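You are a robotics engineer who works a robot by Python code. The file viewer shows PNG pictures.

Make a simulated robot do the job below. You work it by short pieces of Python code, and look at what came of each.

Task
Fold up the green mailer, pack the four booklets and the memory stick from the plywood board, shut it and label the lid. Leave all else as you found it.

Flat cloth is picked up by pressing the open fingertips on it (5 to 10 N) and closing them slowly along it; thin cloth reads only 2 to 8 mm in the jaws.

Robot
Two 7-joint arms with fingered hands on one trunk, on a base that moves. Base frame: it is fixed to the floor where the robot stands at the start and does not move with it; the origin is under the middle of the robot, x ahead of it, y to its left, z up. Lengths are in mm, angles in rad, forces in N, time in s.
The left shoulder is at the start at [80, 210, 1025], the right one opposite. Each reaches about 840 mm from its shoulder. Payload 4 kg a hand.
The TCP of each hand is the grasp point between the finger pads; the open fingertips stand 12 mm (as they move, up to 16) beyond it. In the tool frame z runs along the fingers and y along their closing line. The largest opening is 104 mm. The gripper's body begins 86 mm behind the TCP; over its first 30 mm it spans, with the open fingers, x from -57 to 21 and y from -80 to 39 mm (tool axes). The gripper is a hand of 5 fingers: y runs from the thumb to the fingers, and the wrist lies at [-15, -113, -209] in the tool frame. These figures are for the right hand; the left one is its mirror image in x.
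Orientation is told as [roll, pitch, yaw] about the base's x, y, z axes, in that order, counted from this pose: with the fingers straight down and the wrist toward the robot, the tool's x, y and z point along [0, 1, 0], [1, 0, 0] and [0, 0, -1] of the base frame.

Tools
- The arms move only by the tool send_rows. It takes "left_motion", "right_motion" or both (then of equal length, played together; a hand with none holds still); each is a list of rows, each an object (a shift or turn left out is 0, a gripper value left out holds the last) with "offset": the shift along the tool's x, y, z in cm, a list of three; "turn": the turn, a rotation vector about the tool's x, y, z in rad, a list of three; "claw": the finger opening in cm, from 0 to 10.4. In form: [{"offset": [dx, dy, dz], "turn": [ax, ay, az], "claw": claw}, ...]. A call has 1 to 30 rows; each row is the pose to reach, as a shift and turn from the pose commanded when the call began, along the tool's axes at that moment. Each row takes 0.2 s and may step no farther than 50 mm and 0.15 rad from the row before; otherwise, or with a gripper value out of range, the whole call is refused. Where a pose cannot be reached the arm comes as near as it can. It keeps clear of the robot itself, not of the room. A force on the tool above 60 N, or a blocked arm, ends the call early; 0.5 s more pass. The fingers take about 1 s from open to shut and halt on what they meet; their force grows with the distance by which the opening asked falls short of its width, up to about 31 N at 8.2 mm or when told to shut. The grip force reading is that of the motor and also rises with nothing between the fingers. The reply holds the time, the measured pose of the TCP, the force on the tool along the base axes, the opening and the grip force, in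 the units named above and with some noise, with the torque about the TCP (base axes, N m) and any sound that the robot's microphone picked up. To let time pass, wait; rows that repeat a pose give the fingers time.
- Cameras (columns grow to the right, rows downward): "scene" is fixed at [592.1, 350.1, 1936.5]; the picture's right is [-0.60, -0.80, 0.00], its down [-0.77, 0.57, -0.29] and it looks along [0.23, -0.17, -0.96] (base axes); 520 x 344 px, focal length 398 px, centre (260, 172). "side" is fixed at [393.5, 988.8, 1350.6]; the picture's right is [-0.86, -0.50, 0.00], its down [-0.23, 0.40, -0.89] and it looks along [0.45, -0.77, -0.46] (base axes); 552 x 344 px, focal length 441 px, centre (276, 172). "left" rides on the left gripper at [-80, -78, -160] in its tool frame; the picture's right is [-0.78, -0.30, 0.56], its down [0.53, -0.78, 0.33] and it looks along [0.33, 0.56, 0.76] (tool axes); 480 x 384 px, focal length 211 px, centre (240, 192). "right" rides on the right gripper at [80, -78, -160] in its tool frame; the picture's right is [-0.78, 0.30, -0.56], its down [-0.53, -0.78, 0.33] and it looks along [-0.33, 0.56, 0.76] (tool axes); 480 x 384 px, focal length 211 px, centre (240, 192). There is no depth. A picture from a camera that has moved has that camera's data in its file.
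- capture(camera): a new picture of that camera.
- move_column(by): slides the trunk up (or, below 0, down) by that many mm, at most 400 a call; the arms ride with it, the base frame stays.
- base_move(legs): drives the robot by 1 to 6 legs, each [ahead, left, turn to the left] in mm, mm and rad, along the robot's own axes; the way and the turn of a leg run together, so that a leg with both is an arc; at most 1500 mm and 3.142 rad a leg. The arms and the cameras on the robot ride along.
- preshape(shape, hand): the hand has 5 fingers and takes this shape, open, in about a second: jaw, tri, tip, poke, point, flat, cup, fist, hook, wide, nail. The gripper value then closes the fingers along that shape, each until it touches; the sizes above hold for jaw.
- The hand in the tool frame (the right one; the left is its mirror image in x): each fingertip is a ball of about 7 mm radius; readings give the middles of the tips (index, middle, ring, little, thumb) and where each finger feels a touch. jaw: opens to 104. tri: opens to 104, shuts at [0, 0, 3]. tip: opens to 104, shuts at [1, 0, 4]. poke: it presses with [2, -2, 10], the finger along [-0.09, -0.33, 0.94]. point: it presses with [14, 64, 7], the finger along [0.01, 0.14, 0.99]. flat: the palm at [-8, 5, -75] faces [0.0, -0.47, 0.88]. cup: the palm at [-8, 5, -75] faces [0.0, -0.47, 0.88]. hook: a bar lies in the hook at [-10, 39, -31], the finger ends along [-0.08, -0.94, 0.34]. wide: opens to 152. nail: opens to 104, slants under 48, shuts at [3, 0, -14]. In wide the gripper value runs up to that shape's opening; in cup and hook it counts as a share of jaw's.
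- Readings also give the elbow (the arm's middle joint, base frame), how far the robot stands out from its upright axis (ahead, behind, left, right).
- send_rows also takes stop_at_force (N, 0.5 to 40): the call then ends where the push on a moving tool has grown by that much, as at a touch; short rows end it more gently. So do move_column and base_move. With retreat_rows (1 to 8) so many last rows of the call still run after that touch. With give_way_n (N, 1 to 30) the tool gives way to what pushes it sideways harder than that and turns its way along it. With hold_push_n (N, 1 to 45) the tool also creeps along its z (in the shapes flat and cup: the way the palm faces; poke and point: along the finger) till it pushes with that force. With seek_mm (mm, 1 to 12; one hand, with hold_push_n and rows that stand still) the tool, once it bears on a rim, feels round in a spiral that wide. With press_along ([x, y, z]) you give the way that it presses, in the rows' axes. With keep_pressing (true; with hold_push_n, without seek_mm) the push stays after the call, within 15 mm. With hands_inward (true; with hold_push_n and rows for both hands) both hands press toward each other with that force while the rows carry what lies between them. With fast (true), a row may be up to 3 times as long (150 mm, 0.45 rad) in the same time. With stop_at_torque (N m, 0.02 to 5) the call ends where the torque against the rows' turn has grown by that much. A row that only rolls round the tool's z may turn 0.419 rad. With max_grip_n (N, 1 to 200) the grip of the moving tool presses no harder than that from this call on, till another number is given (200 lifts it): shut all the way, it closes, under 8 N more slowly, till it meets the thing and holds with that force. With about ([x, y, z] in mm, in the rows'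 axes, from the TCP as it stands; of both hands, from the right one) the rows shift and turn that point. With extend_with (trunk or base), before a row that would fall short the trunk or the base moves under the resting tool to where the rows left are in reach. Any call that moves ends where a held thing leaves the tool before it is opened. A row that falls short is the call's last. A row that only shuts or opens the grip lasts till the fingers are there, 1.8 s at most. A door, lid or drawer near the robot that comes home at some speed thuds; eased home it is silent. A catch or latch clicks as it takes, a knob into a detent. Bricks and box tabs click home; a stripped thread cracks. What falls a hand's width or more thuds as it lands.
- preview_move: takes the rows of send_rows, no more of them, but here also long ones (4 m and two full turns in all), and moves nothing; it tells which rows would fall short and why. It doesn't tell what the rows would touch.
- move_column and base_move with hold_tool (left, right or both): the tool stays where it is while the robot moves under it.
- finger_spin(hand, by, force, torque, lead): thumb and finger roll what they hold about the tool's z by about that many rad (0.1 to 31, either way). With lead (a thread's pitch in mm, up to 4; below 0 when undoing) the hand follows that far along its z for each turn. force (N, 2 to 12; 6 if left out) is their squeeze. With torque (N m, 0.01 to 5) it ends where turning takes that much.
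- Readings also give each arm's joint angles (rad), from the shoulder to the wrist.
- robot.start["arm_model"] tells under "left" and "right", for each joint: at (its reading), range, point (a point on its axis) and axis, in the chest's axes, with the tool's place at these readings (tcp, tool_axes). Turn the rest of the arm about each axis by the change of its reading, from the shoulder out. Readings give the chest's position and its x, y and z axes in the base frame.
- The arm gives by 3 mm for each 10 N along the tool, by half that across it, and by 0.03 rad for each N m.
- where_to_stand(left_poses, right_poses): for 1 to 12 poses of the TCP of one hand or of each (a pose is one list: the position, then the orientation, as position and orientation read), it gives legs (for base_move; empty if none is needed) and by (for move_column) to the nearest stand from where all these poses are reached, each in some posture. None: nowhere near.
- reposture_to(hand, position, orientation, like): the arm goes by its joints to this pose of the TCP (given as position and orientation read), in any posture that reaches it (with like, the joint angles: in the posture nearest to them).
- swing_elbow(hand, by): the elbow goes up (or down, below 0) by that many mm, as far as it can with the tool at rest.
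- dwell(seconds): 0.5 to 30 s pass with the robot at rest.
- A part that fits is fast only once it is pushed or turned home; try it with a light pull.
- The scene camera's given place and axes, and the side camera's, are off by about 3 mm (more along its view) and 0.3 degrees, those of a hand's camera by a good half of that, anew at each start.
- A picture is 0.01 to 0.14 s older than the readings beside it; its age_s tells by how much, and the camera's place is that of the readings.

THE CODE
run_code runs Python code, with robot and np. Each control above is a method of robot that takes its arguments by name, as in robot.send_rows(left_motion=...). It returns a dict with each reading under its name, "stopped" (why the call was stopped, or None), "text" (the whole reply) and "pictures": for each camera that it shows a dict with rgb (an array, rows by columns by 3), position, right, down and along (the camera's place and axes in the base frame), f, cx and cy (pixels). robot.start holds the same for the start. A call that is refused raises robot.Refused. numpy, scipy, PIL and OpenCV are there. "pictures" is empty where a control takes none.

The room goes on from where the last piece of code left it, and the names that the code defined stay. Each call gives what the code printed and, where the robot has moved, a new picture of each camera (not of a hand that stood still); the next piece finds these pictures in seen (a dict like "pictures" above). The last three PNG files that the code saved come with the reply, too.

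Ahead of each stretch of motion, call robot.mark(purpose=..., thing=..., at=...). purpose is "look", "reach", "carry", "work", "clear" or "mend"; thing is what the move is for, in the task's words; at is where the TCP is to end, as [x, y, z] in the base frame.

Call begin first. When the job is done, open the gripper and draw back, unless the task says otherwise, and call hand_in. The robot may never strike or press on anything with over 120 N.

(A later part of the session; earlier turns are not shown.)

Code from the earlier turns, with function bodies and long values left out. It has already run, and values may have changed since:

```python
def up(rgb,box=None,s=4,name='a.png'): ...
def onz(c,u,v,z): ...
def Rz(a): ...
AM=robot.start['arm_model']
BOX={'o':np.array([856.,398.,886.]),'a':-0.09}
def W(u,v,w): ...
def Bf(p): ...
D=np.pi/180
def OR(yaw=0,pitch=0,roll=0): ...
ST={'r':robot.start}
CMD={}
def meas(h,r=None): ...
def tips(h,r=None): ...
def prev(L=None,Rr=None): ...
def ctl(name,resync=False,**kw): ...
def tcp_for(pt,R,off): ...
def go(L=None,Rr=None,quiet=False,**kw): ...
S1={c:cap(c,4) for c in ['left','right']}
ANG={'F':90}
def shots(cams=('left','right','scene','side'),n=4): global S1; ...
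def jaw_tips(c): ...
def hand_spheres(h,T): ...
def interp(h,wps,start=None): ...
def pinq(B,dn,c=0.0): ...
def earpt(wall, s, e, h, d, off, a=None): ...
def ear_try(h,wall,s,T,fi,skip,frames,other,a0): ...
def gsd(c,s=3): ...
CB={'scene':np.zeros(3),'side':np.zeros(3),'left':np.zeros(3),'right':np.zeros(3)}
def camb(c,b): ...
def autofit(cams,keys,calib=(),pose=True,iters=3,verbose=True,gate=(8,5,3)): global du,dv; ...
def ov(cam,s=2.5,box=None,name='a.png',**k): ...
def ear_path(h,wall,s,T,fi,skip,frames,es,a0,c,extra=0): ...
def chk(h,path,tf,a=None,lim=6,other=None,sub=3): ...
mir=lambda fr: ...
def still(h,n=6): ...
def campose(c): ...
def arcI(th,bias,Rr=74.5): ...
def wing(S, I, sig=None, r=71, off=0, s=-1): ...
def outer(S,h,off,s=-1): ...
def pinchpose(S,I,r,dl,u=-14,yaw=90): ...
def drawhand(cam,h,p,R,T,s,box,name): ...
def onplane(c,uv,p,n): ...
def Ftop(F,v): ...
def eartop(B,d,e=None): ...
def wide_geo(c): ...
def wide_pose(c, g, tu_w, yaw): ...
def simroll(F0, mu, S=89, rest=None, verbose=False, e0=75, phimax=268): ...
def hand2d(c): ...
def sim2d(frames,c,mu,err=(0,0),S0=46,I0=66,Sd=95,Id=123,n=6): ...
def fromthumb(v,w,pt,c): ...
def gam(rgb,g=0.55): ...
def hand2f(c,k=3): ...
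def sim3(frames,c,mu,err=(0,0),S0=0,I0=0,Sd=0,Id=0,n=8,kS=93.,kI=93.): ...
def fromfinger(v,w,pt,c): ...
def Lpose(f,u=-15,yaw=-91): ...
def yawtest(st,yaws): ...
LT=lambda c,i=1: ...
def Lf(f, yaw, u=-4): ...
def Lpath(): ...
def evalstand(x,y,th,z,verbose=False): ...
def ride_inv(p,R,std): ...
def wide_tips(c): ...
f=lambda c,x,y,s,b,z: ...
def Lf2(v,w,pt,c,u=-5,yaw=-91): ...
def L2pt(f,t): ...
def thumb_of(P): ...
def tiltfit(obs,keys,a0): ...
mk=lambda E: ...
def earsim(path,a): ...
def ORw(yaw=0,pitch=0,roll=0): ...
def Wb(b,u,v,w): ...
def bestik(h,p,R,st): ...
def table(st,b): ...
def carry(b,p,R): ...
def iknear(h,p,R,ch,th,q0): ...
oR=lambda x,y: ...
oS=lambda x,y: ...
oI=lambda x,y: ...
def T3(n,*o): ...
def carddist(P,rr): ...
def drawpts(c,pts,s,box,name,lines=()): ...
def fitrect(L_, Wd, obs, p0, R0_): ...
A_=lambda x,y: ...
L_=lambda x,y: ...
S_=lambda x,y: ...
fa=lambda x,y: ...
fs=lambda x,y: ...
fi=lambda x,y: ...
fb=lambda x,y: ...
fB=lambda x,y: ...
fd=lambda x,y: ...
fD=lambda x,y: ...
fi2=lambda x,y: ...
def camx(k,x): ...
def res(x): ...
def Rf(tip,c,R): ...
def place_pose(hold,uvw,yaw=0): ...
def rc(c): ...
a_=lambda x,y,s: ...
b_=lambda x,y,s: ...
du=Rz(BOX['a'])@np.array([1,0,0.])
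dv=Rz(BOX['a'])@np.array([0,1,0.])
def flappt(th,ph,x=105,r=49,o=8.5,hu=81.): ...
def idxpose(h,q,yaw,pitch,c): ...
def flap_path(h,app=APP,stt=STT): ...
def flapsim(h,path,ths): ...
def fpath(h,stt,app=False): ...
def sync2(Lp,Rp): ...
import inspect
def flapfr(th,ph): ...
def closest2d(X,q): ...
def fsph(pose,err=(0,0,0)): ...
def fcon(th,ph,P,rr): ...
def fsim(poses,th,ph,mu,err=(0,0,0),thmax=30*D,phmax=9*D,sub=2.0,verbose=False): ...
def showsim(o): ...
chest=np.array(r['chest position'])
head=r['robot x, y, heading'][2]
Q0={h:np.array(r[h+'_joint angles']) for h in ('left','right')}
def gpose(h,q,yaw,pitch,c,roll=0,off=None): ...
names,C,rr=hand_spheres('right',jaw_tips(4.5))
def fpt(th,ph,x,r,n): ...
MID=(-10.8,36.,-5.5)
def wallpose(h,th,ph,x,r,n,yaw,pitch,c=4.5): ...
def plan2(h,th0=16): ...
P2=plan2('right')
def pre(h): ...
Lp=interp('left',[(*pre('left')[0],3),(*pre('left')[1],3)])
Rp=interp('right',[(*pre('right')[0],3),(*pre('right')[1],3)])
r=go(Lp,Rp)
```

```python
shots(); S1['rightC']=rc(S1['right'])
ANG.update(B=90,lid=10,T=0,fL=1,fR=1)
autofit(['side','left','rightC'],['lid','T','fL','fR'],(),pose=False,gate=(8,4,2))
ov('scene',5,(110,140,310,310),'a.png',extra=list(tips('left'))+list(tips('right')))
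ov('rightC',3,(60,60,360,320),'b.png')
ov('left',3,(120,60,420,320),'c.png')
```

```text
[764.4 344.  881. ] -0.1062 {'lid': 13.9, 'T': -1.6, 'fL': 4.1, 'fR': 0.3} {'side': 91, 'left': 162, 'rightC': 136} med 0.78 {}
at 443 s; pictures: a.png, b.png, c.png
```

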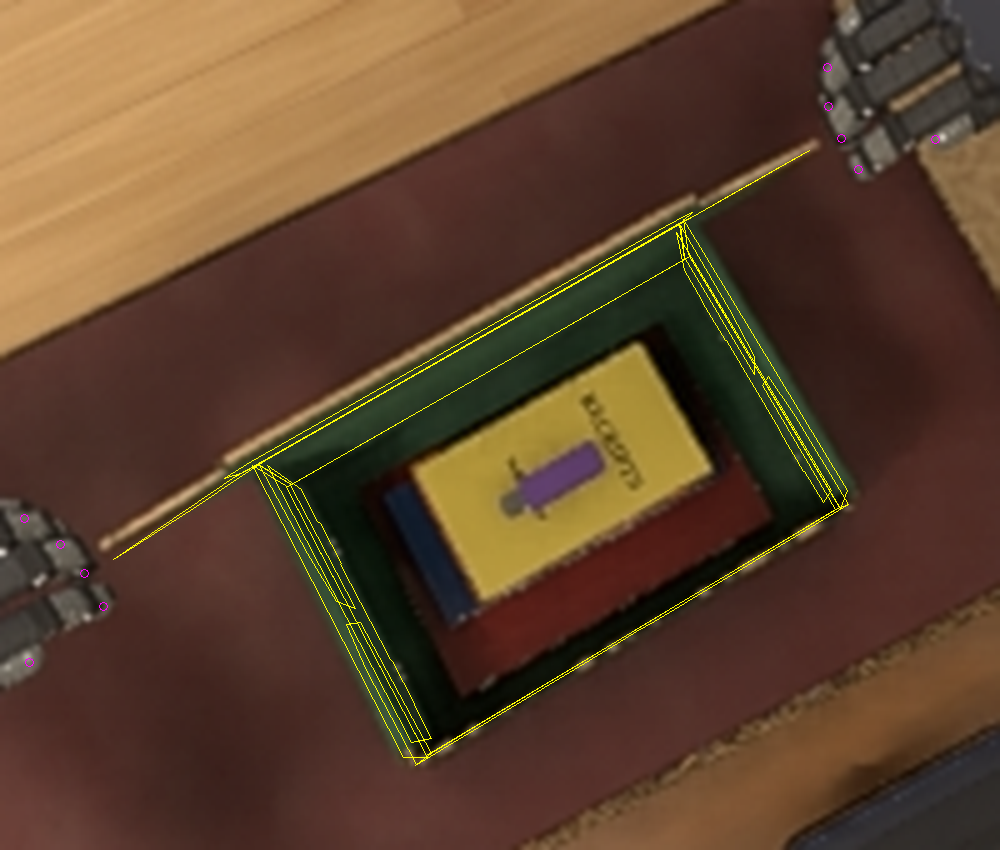

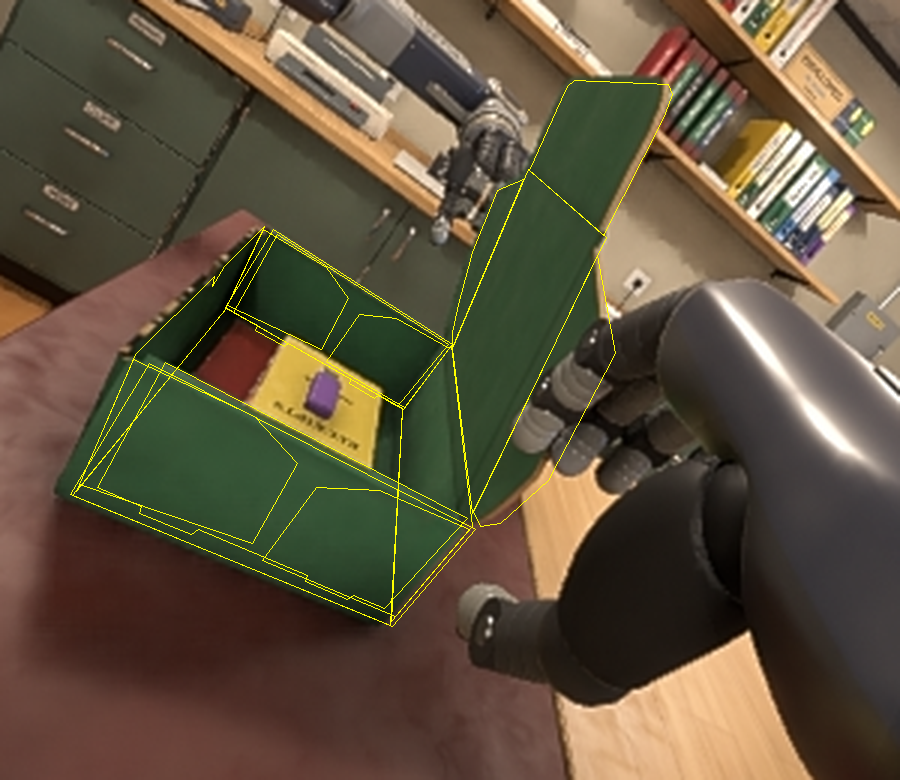

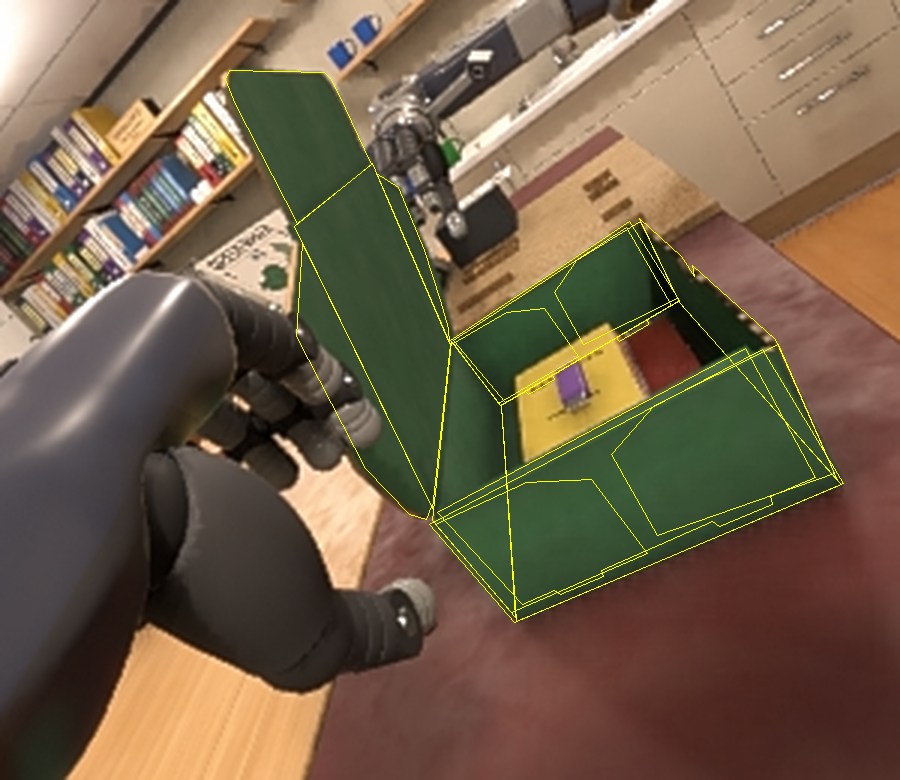

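```python
c=camb(S1['scene'],CB['scene'])
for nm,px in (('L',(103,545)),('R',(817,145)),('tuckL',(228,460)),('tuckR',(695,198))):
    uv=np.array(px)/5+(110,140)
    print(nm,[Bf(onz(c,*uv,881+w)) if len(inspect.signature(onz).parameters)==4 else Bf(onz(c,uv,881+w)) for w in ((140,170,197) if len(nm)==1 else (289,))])
for h in ('left','right'): print(h,[Bf(t) for t in tips(h)[:3]])
def plan3(h,t0=11.5):
    S=[(t0,0,101,81,8.5,86,-38),(t0,0,101,77.5,8.5,86,-38),(t0+2.5,4,101,75,8.5,86,-38),(15,12,101,70,8.6,86,-38),(15,24,101,67.5,8.6,86,-38),(15,37,101,65.5,8.6,86,-38),(15,51,102,63.5,8.6,86,-38),(15,65,103,61.5,8.6,86,-39),(15,79,104,59.5,8.6,87,-40),(15,92,105,56,9.0,88,-40)]
    return [wallpose(h,*s) for s in S]
P3=plan3('right'); cur=(*CMD['right'],4.5)
for mu in (0.3,1.0):
    for du_ in (-9,-6,-3,0,4,8,12):
        o=fsim([cur]+P3,12.7*D,1*D,mu,(du_,0,0),thmax=22*D,phmax=2*D)
        print('mu',mu,du_,' '.join(f'{t:.0f}/{f:.0f}' for t,f,_ in o),[(str(a),b) for a,b,n in o[-1][2]])
```

```text
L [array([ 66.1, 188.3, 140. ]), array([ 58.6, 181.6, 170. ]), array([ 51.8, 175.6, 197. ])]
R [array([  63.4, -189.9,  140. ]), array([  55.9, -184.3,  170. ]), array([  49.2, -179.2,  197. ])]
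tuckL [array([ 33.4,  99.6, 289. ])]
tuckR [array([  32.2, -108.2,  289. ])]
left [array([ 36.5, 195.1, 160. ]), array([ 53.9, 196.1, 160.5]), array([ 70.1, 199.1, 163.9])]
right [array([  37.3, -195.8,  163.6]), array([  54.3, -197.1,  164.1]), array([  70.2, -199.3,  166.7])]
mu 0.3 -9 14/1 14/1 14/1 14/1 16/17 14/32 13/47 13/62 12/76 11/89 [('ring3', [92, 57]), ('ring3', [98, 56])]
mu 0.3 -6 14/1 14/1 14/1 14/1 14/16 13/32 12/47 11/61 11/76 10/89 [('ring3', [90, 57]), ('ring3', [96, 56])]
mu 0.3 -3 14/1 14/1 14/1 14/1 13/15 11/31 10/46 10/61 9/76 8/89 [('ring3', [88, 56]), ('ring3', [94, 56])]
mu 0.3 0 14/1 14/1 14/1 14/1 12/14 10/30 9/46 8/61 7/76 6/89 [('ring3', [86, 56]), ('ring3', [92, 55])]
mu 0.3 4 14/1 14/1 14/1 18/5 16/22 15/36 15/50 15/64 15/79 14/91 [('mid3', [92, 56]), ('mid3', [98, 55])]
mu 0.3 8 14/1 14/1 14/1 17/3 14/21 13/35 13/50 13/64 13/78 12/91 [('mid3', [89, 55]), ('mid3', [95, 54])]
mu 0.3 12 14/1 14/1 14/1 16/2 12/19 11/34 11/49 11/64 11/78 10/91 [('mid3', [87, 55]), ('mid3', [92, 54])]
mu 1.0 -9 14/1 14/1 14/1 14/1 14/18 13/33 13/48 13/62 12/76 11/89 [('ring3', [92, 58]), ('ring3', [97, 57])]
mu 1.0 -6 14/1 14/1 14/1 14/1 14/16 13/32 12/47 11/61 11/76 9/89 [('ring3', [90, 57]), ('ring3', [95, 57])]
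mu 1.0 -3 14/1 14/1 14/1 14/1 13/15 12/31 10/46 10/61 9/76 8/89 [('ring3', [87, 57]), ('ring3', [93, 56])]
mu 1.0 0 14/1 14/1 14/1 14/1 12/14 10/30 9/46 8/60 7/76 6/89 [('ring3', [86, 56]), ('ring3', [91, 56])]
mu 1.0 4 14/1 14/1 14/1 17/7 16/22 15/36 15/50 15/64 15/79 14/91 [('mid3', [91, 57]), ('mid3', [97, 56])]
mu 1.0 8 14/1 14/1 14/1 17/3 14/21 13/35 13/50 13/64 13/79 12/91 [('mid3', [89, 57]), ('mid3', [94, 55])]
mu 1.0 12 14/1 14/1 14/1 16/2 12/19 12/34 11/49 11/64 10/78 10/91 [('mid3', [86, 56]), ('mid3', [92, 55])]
at 443 s; pictures: none, as the robot has not moved
```

```python
def plan4(h):
    A_=[gpose(h,q,86,-38,4.5,0,MID) for q in [(65,191,172),(63,186,172),(58,180,172),(49,174,171)]]
    S=[(12,33,103,65,8.6,86,-38),(13,46,104,63.5,8.6,86,-38),(13.5,58,105,62,8.6,86,-38),(14,70,106,60.5,8.6,86,-39),(14,82,107,58.5,8.6,87,-40),(14,93,108,56,9.0,88,-40)]
    return A_+[wallpose(h,*s) for s in S]
P4=plan4('right')
print([Bf(p+R@np.array(MID)).round().tolist() for p,R,c in P4])
for mu in (0.3,0.9):
    for err in [(-8,0,0),(-5,0,0),(0,0,0),(5,0,0),(8,0,0),(0,3,0),(0,-3,0),(4,-3,0),(-4,3,0)]:
        o=fsim([cur]+P4,12.7*D,1*D,mu,err,thmax=20.5*D,phmax=2*D)
        print('mu',mu,err,' '.join(f'{t:.0f}/{f:.0f}' for t,f,_ in o),[(str(a),b) for a,b,n in o[-1][2]])
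```

```text
[[65.0, -191.0, 172.0], [63.0, -186.0, 172.0], [58.0, -180.0, 172.0], [49.0, -174.0, 171.0], [31.0, -170.0, 171.0], [18.0, -161.0, 168.0], [9.0, -151.0, 167.0], [2.0, -140.0, 166.0], [-1.0, -128.0, 166.0], [-1.0, -117.0, 167.0]]
mu 0.3 (-8, 0, 0) 13/1 13/1 12/1 7/17 10/28 11/42 11/54 11/67 11/79 10/90 [('ring3', [94, 57]), ('ring3', [100, 56])]
mu 0.3 (-5, 0, 0) 13/1 13/1 11/0 6/15 9/27 9/41 9/54 9/67 9/79 8/90 [('ring3', [92, 57]), ('ring3', [98, 56])]
mu 0.3 (0, 0, 0) 13/1 13/1 14/7 9/22 13/32 15/45 15/57 16/69 16/82 15/92 [('mid3', [98, 57]), ('mid3', [104, 55])]
mu 0.3 (5, 0, 0) 13/1 13/1 12/4 7/20 11/31 12/45 13/57 13/69 13/82 13/92 [('mid3', [94, 56]), ('mid3', [100, 55])]
mu 0.3 (8, 0, 0) 13/1 13/1 12/3 6/19 10/30 11/44 11/57 12/69 12/82 11/92 [('mid3', [92, 55]), ('mid3', [98, 54])]
mu 0.3 (0, 3, 0) 13/1 13/1 15/2 12/17 16/28 16/42 16/54 16/67 16/79 15/89 [('mid3', [98, 57]), ('mid3', [104, 55])]
mu 0.3 (0, -3, 0) 13/1 13/1 9/14 7/26 11/36 13/49 14/61 15/72 16/85 15/96 [('mid3', [98, 57]), ('mid3', [104, 55])]
mu 0.3 (4, -3, 0) 13/1 13/1 8/12 5/25 10/35 11/48 12/60 13/72 14/85 13/96 [('mid3', [95, 56]), ('mid3', [101, 55])]
mu 0.3 (-4, 3, 0) 13/1 13/1 13/1 10/8 11/22 11/38 10/51 10/63 9/76 8/87 [('ring3', [92, 57]), ('ring3', [98, 56])]
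mu 0.9 (-8, 0, 0) 13/1 13/1 12/1 7/17 10/28 11/42 11/54 11/67 10/79 10/90 [('ring3', [94, 58]), ('ring3', [100, 57])]
mu 0.9 (-5, 0, 0) 13/1 13/1 11/0 6/16 9/28 9/41 9/54 9/66 9/79 8/90 [('ring3', [92, 57]), ('ring3', [98, 56])]
mu 0.9 (0, 0, 0) 13/1 13/1 14/7 9/23 13/32 15/45 15/57 16/70 15/82 15/92 [('mid3', [97, 58]), ('mid3', [103, 56])]
mu 0.9 (5, 0, 0) 13/1 13/1 12/4 7/21 11/31 12/45 13/57 13/69 13/82 12/92 [('mid3', [94, 57]), ('mid3', [100, 56])]
mu 0.9 (8, 0, 0) 13/1 13/1 12/2 6/19 10/31 11/44 11/57 12/69 11/82 11/92 [('mid3', [92, 56]), ('mid3', [97, 55])]
mu 0.9 (0, 3, 0) 13/1 13/1 15/2 12/17 16/28 16/42 16/54 16/67 16/79 15/89 [('mid3', [98, 58]), ('mid3', [103, 56])]
mu 0.9 (0, -3, 0) 13/1 13/1 9/14 6/27 11/36 13/49 14/61 15/73 15/85 15/95 [('mid3', [97, 58]), ('mid3', [103, 56])]
mu 0.9 (4, -3, 0) 13/1 13/1 8/12 5/25 10/35 11/48 12/60 13/72 13/85 13/95 [('mid3', [95, 57]), ('mid3', [100, 56])]
mu 0.9 (-4, 3, 0) 13/1 13/1 13/1 10/9 11/23 11/38 10/51 10/63 9/76 8/87 [('ring3', [92, 57]), ('ring3', [97, 56])]
at 443 s; pictures: none, as the robot has not moved
```

```python
def sh(P,d): return [(p+Rz(BOX['a'])@np.array(d,float),R,c) for p,R,c in P]
PL=sh(plan4('left'),(3.5,-0.5,1)); PR=sh(plan4('right'),(3,-0.5,-1))
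Lp,Rp=sync2(PL[:6],PR[:6]); print(len(Lp))
robot.mark(purpose='work',thing='lid flaps of the green mailer',at=PR[-1][0].round().tolist())
r=go(Lp,Rp)
print(r.get('left_touch'),r.get('right_touch'))
```

```text
6
t 444.8 stopped: None
  left box [  7.9 184.6 141.9] ypr [-85.8 -38.2   0. ] F [-0.3  3.6  0. ] w 45.0 g 0.0 lag [1.  0.4 0.7]
  right box [   7.  -187.5  141.8] ypr [ 85.2 -38.1   0.3] F [-0.2 -3.9 -0.6] w 45.7 g 0.0 lag [ 1.4  1.6 -1.2]
  > left_touch: [[-2.3, 43.3, -7.4], [6.6, 46.6, -4.6], -, -, -]
  > right_touch: [[1.7, 43.0, -7.9], [-6.6, 46.3, -3.1], -, -, -]
  > left joints allow a turn about the tool's z of: [0.698, -2.967]
  > right joints allow a turn about the tool's z of: [1.047, -1.92]
[[-2.3, 43.3, -7.4], [6.6, 46.6, -4.6], None, None, None] [[1.7, 43.0, -7.9], [-6.6, 46.3, -3.1], None, None, None]
at 445 s; pictures: scene, right, left, side
```

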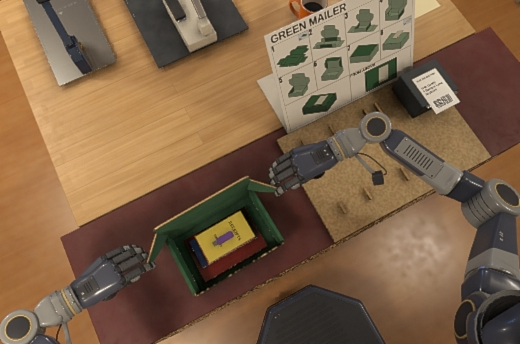

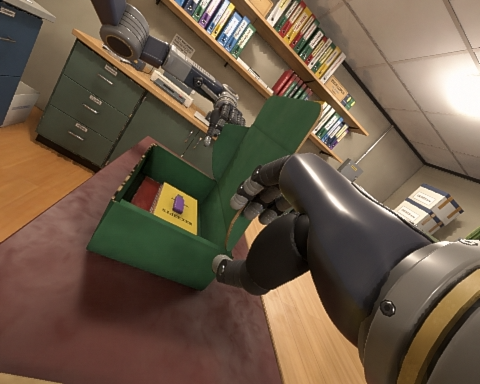

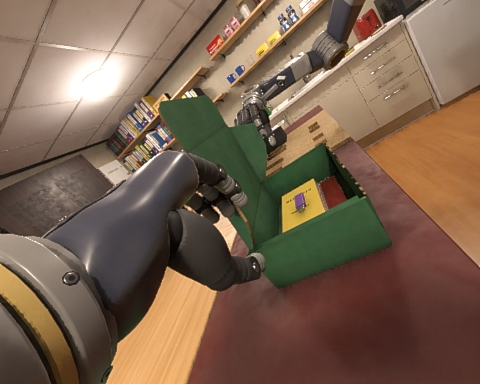

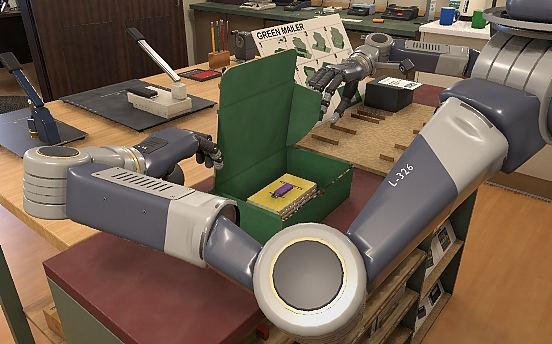

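```python
shots(); S1['rightC']=rc(S1['right'])
ANG.update(B=90,lid=12,T=0,fL=44,fR=42)
ov('scene',5,(110,140,310,310),'a.png',extra=list(tips('left'))+list(tips('right')))
ov('rightC',3,(60,60,360,320),'b.png')
ov('left',3,(120,60,420,320),'c.png')
```

```text
at 445 s; pictures: a.png, b.png, c.png
```

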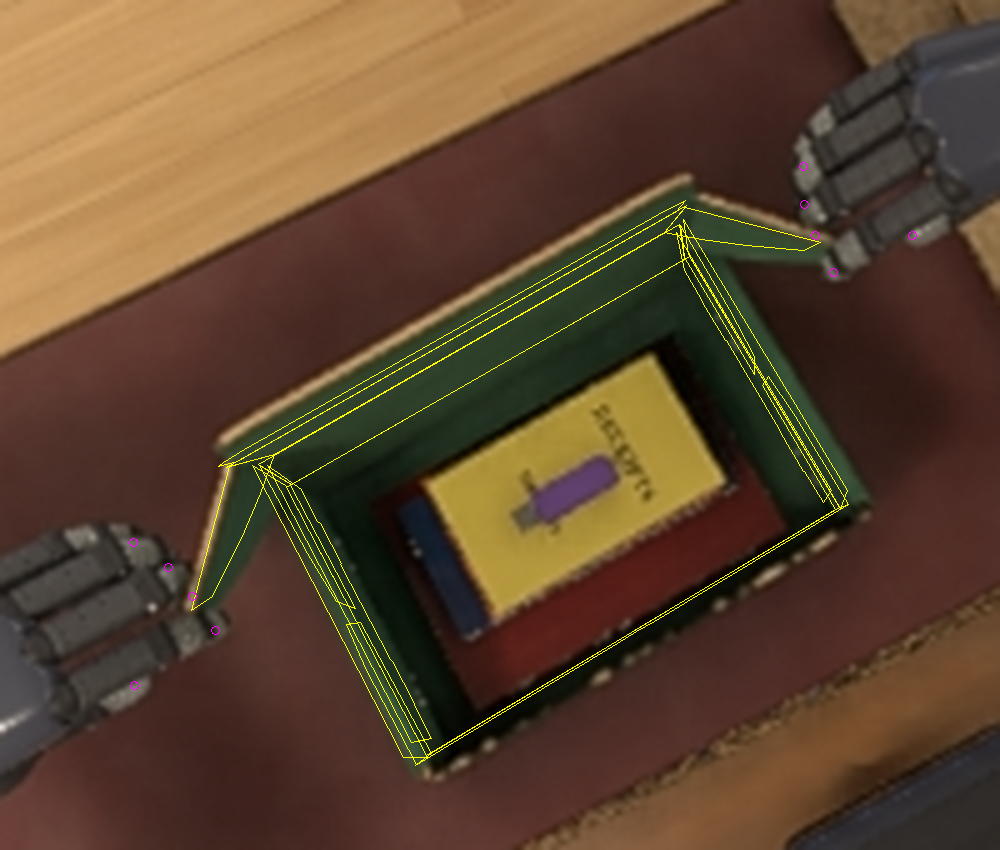

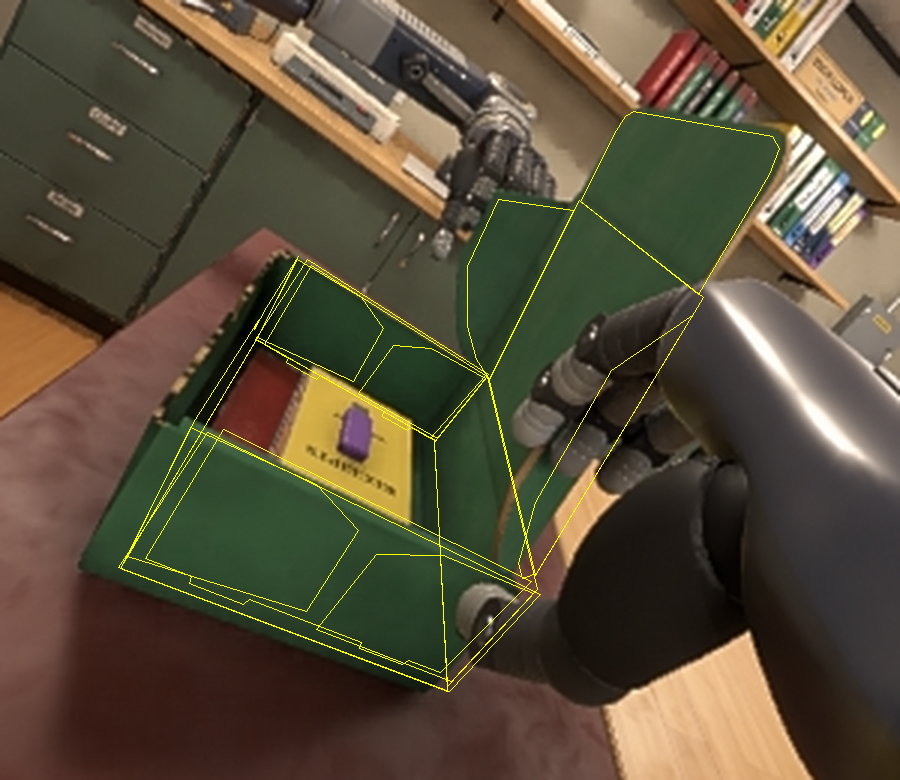

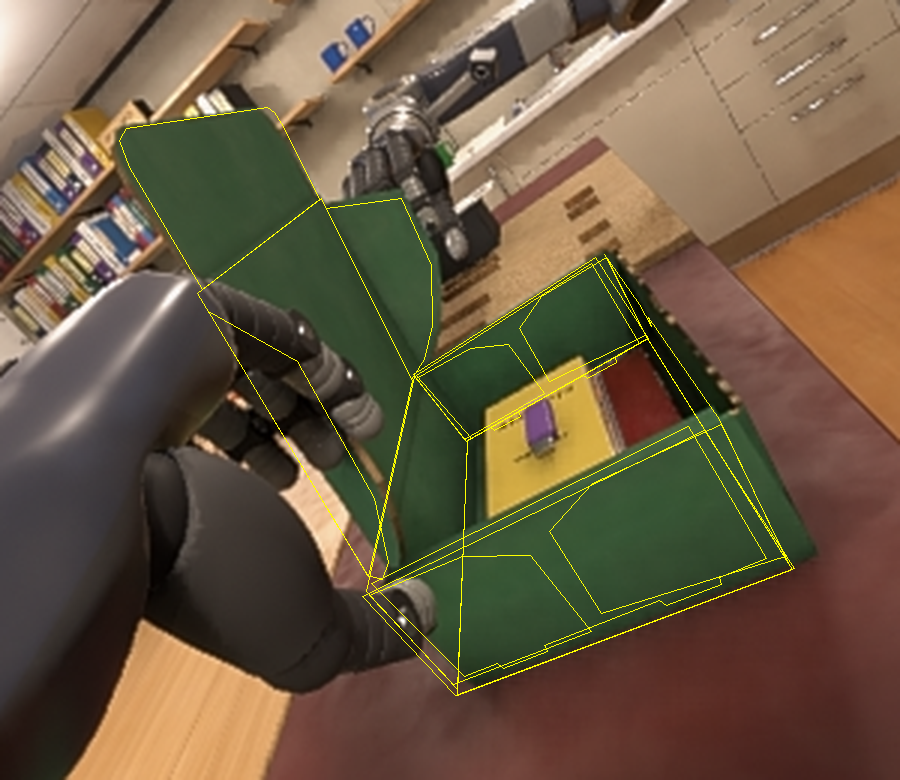

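```python
r=ctl('dwell',False,seconds=1.0) if 'resync' in inspect.signature(ctl).parameters else None
for h in ('left','right'): print(h,np.array(r[h+'_wrist_force'])@Rz(BOX['a']),r[h+'_moment'],r.get(h+'_touch'))
shots(n=6); S1['rightC']=rc(S1['right'])
BOX['o']=BOX['o']-9*du
ANG.update(B=90,lid=6,T=0,fL=44,fR=42)
autofit(['scene','side','left','rightC'],['B','lid','T','fL','fR'],(),pose=True,gate=(4,3,2))
a=up(gam(S1['right']['rgb'],0.6) if len(inspect.signature(gam).parameters)>1 else gam(S1['right']['rgb']),(195,190,275,275),11,'a.png')
a=up(gam(S1['left']['rgb'],0.6) if len(inspect.signature(gam).parameters)>1 else gam(S1['left']['rgb']),(210,190,290,275),11,'b.png')
ov('scene',5,(110,140,310,310),'c.png')
```

```text
t 446.1 stopped: None
  left box [  7.9 184.7 142. ] ypr [-85.7 -38.1  -0.2] F [-0.2  3.7  0.1] w 44.8 g 0.0 lag [1.  0.3 0.6]
  right box [   6.7 -187.1  141.8] ypr [ 85.1 -38.    0.5] F [-0.1 -3.3 -0.3] w 45.9 g 0.0 lag [ 1.7  1.1 -1.2]
  > left_mean force: [0.58, 3.61, -0.72]
  > left_touch: [[-0.9, 33.1, 5.8], [5.0, 45.8, -3.9], -, -, -]
  > right_mean force: [-0.35, -3.72, -1.04]
  > right_touch: [[0.3, 33.5, 6.4], [-6.8, 45.9, -3.9], -, -, -]
left [-0.2  3.7  0.1] [-0.1, 0.04, 0.03] [[-0.9, 33.1, 5.8], [5.0, 45.8, -3.9], None, None, None]
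right [-0.1 -3.3 -0.3] [0.08, 0.07, -0.02] [[0.3, 33.5, 6.4], [-6.8, 45.9, -3.9], None, None, None]
[754.6 341.6 881. ] -0.1072 {'B': 92.4, 'lid': 6.5, 'T': -3.0, 'fL': 44.4, 'fR': 41.7} {'scene': 137, 'side': 145, 'left': 146, 'rightC': 156} med 0.85 {}
at 446 s; pictures: scene, side, a.png, b.png, c.png
```

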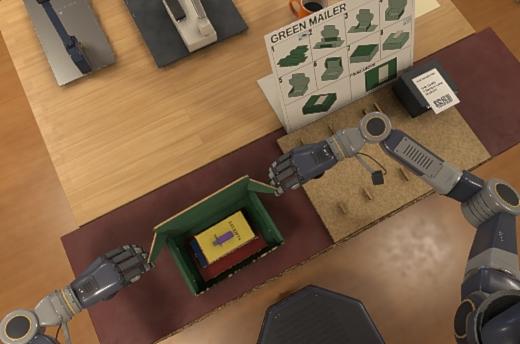

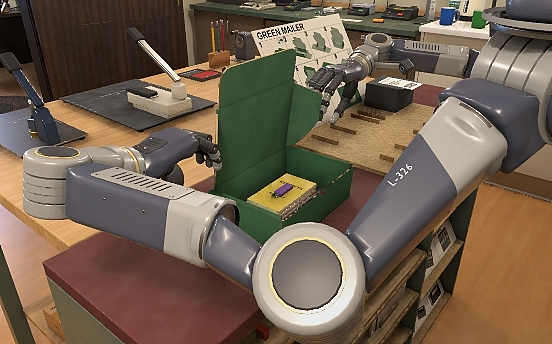

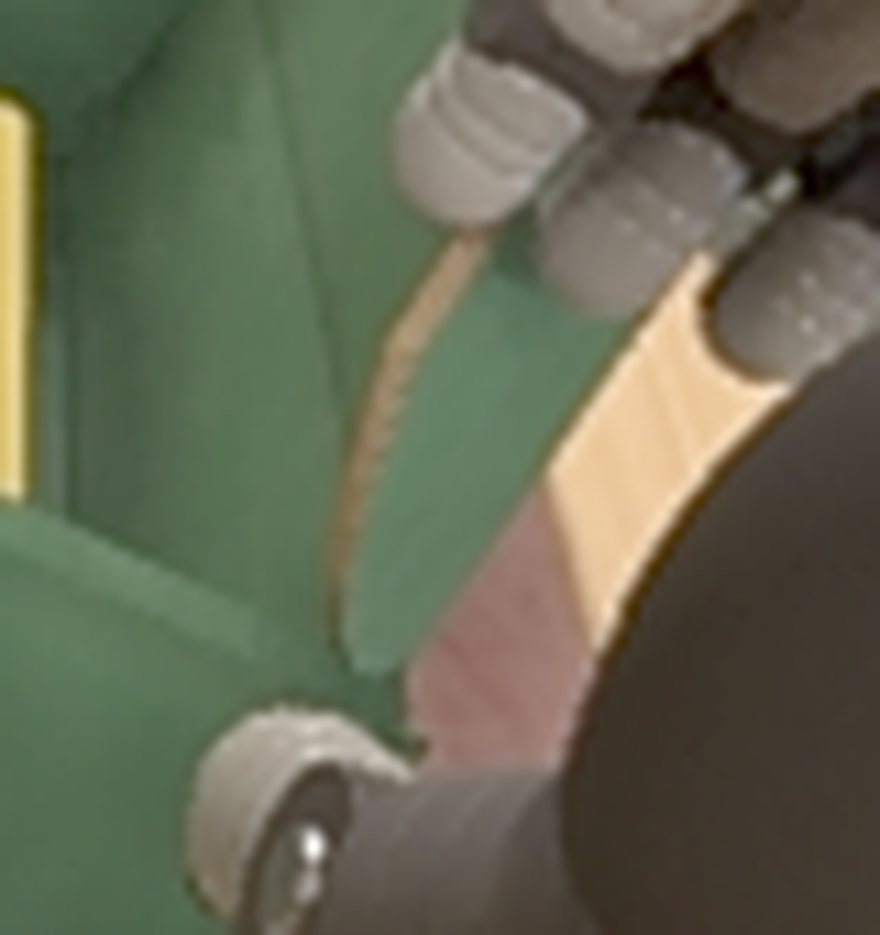

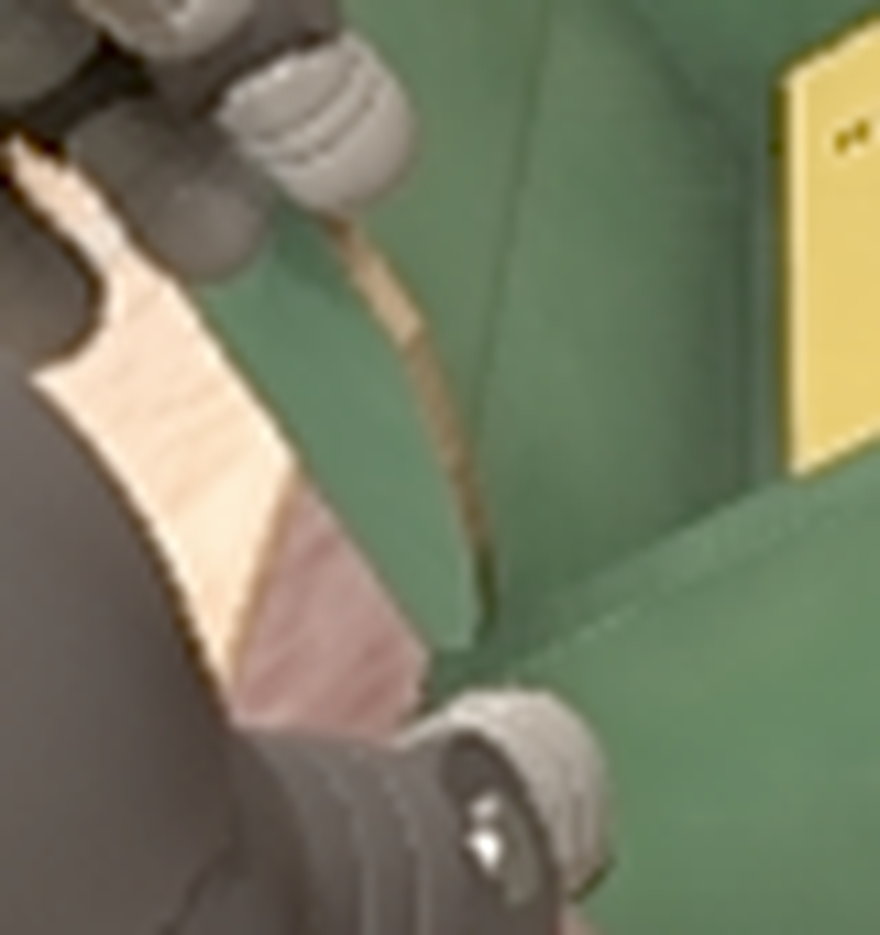

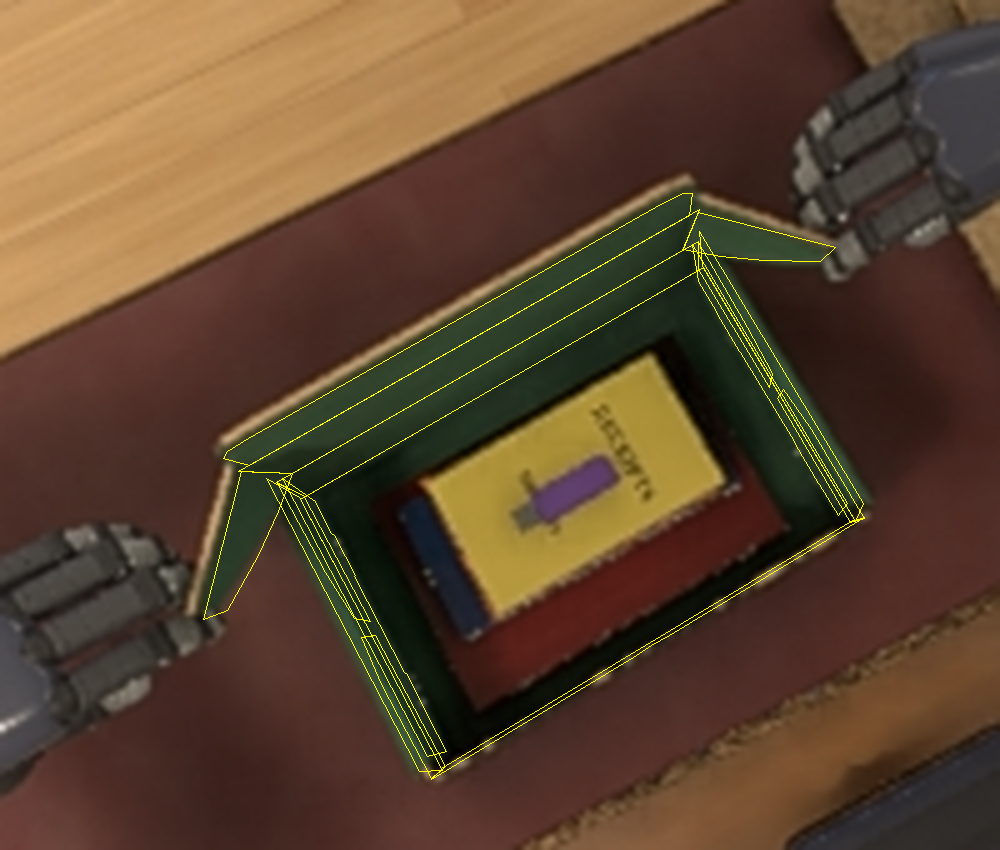

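```python
def tpts(h,r=None):
    r=r or ST['r']; p,R=meas(h,r); return [None if t is None else Bf(p+R@np.array(t)) for t in (r.get(h+'_touch') or [])]
for h in ('left','right'):
    print(h,tpts(h)); p,R=meas(h); M_=Bf(p+R@(np.array(MID)*[-1 if h=='left' else 1,1,1])); print(' MID',M_)
    for th,ph in ((7,44),(9,44),(7,41)):
        o,F=flapfr(th*D,ph*D); s=1 if h=='left' else -1
        print('  ',th,ph,((M_*[1,s,1]-o)@F).round(1),[((t*[1,s,1]-o)@F).round(1) for t in tpts(h) if t is not None])
```

```text
left [array([ 18.5, 158.5, 157.9]), array([ 24.8, 154.9, 173.3]), None, None, None]
 MID [ 29.9 164.  168.5]
   7 44 [98.2 64.8  9.2] [array([89. , 69.6, -3.7]), array([103.6,  61.4,  -0.4])]
   9 44 [99.5 62.4 11.7] [array([90.8, 67.4, -1.4]), array([105.1,  58.9,   2.2])]
   7 41 [98.2 65.2  5.8] [array([89. , 69.3, -7.3]), array([103.6,  61.3,  -3.6])]
right [array([  18.6, -153.4,  157.4]), array([  26. , -150.5,  173.1]), None, None, None]
 MID [  29.3 -159.6  168.2]
   7 44 [98.  62.1  5.7] [array([88.6, 65.9, -7.2]), array([103.2,  57.4,  -2.5])]
   9 44 [99.3 59.7  8.2] [array([90.3, 63.7, -5. ]), array([104.6,  54.9,   0.1])]
   7 41 [98.  62.3  2.4] [array([ 88.6,  65.4, -10.7]), array([103.2,  57.2,  -5.5])]
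at 446 s; pictures: none, as the robot has not moved
```

```python
BOX['o']=BOX['o']+2.3*dv
S=[(8,56,99,61.5,9.0,86,-38),(8.5,66,99.5,60,9.0,86,-38.5),(9,76,100,58.5,9.0,86.5,-39),(9.5,85,100.5,57,9.0,87,-39.5),(10,93,101,55.5,9.0,88,-40)]
def lagv(h): 
    return (CMD[h][0]-meas(h)[0])@Rz(BOX['a'])
print(lagv('left'),lagv('right'))
PL=sh([wallpose('left',*s) for s in S],(1,0,0.5)); PR=sh([wallpose('right',*s) for s in S],(1.3,0.5,-1))
print([Bf(p+R@np.array(MID)).round().tolist() for p,R,c in PR])
Lp,Rp=sync2(PL,PR); print(len(Lp))
r=go(Lp,Rp)
for h in ('left','right'): print(h,tpts(h))
```

```text
[1.  0.3 0.6] [ 1.7  1.1 -1.2]
[[22.0, -152.0, 166.0], [16.0, -143.0, 166.0], [12.0, -133.0, 165.0], [9.0, -124.0, 165.0], [9.0, -117.0, 164.0]]
5
t 447.6 stopped: None
  left box [ -2.8 139.2 138.5] ypr [-87.9 -40.2  -0.1] F [ 0.6  2.4 -1. ] w 45.2 g 0.0 lag [-0.4  1.6  0.1]
  right box [  -4.7 -141.7  138.4] ypr [ 87.5 -39.8   0.6] F [-0.1 -1.4 -0.4] w 45.6 g 0.1 lag [ 1.8  1.5 -1.3]
  > left_touch: [-, [12.0, 49.5, -1.6], -, -, -]
  > right_touch: [-, [-10.8, 48.7, -2.1], -, -, -]
  > left joints allow a turn about the tool's z of: [1.396, -4.712]
  > right joints allow a turn about the tool's z of: [1.047, -2.094]
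left [None, array([ 10.5, 102.9, 171.7]), None, None, None]
right [None, array([   7.7, -106.1,  171.1]), None, None, None]
at 448 s; pictures: scene, right, left, side
```

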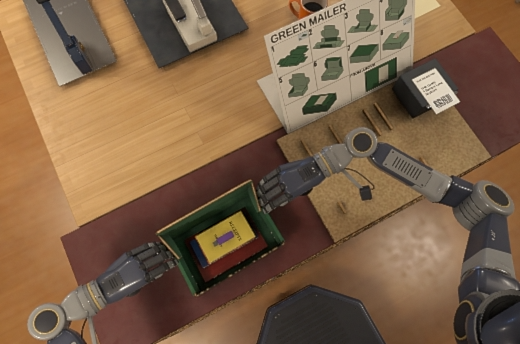

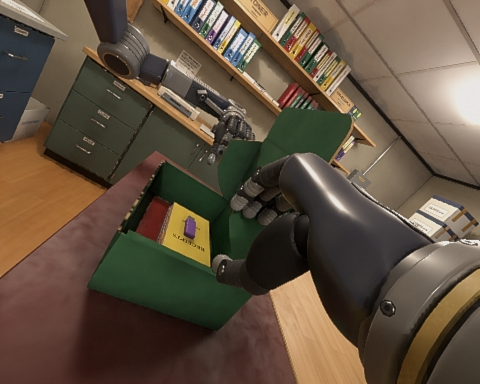

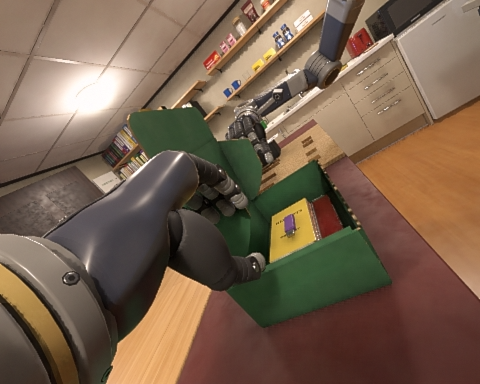

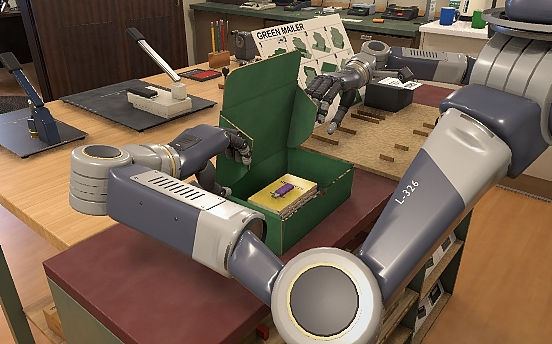

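```python
r=ctl('dwell',False,seconds=0.6)
shots(n=6); S1['rightC']=rc(S1['right'])
ANG.update(B=90,lid=11,T=0,fL=98,fR=96)
ov('scene',6,(130,160,300,310),'a.png',extra=[W(*t) for h in ('left','right') for t in tpts(h) if t is not None])
ov('side',5,(190,40,380,240),'b.png')
ov('rightC',3.3,(70,90,370,340),'c.png')
```

```text
t 448.2 stopped: None
  left box [ -3.1 139.4 138.7] ypr [-87.9 -40.2  -0.1] F [-0.2  2.9  0.1] w 45.2 g 0.0 lag [-0.2  1.3 -0.1]
  right box [  -5.  -141.6  138.8] ypr [ 87.6 -39.8   0.5] F [-2.1 -2.4 -0.9] w 45.5 g 0.0 lag [ 2.1  1.3 -1.7]
  > left_mean force: [0.05, 1.7, -0.06]
  > left_touch: [-, [12.5, 49.7, -1.6], -, -, -]
  > right_mean force: [-0.84, -1.63, -0.68]
  > right_touch: [-, [-11.4, 49.4, -2.0], -, -, -]
at 448 s; pictures: scene, side, a.png, b.png, c.png
```

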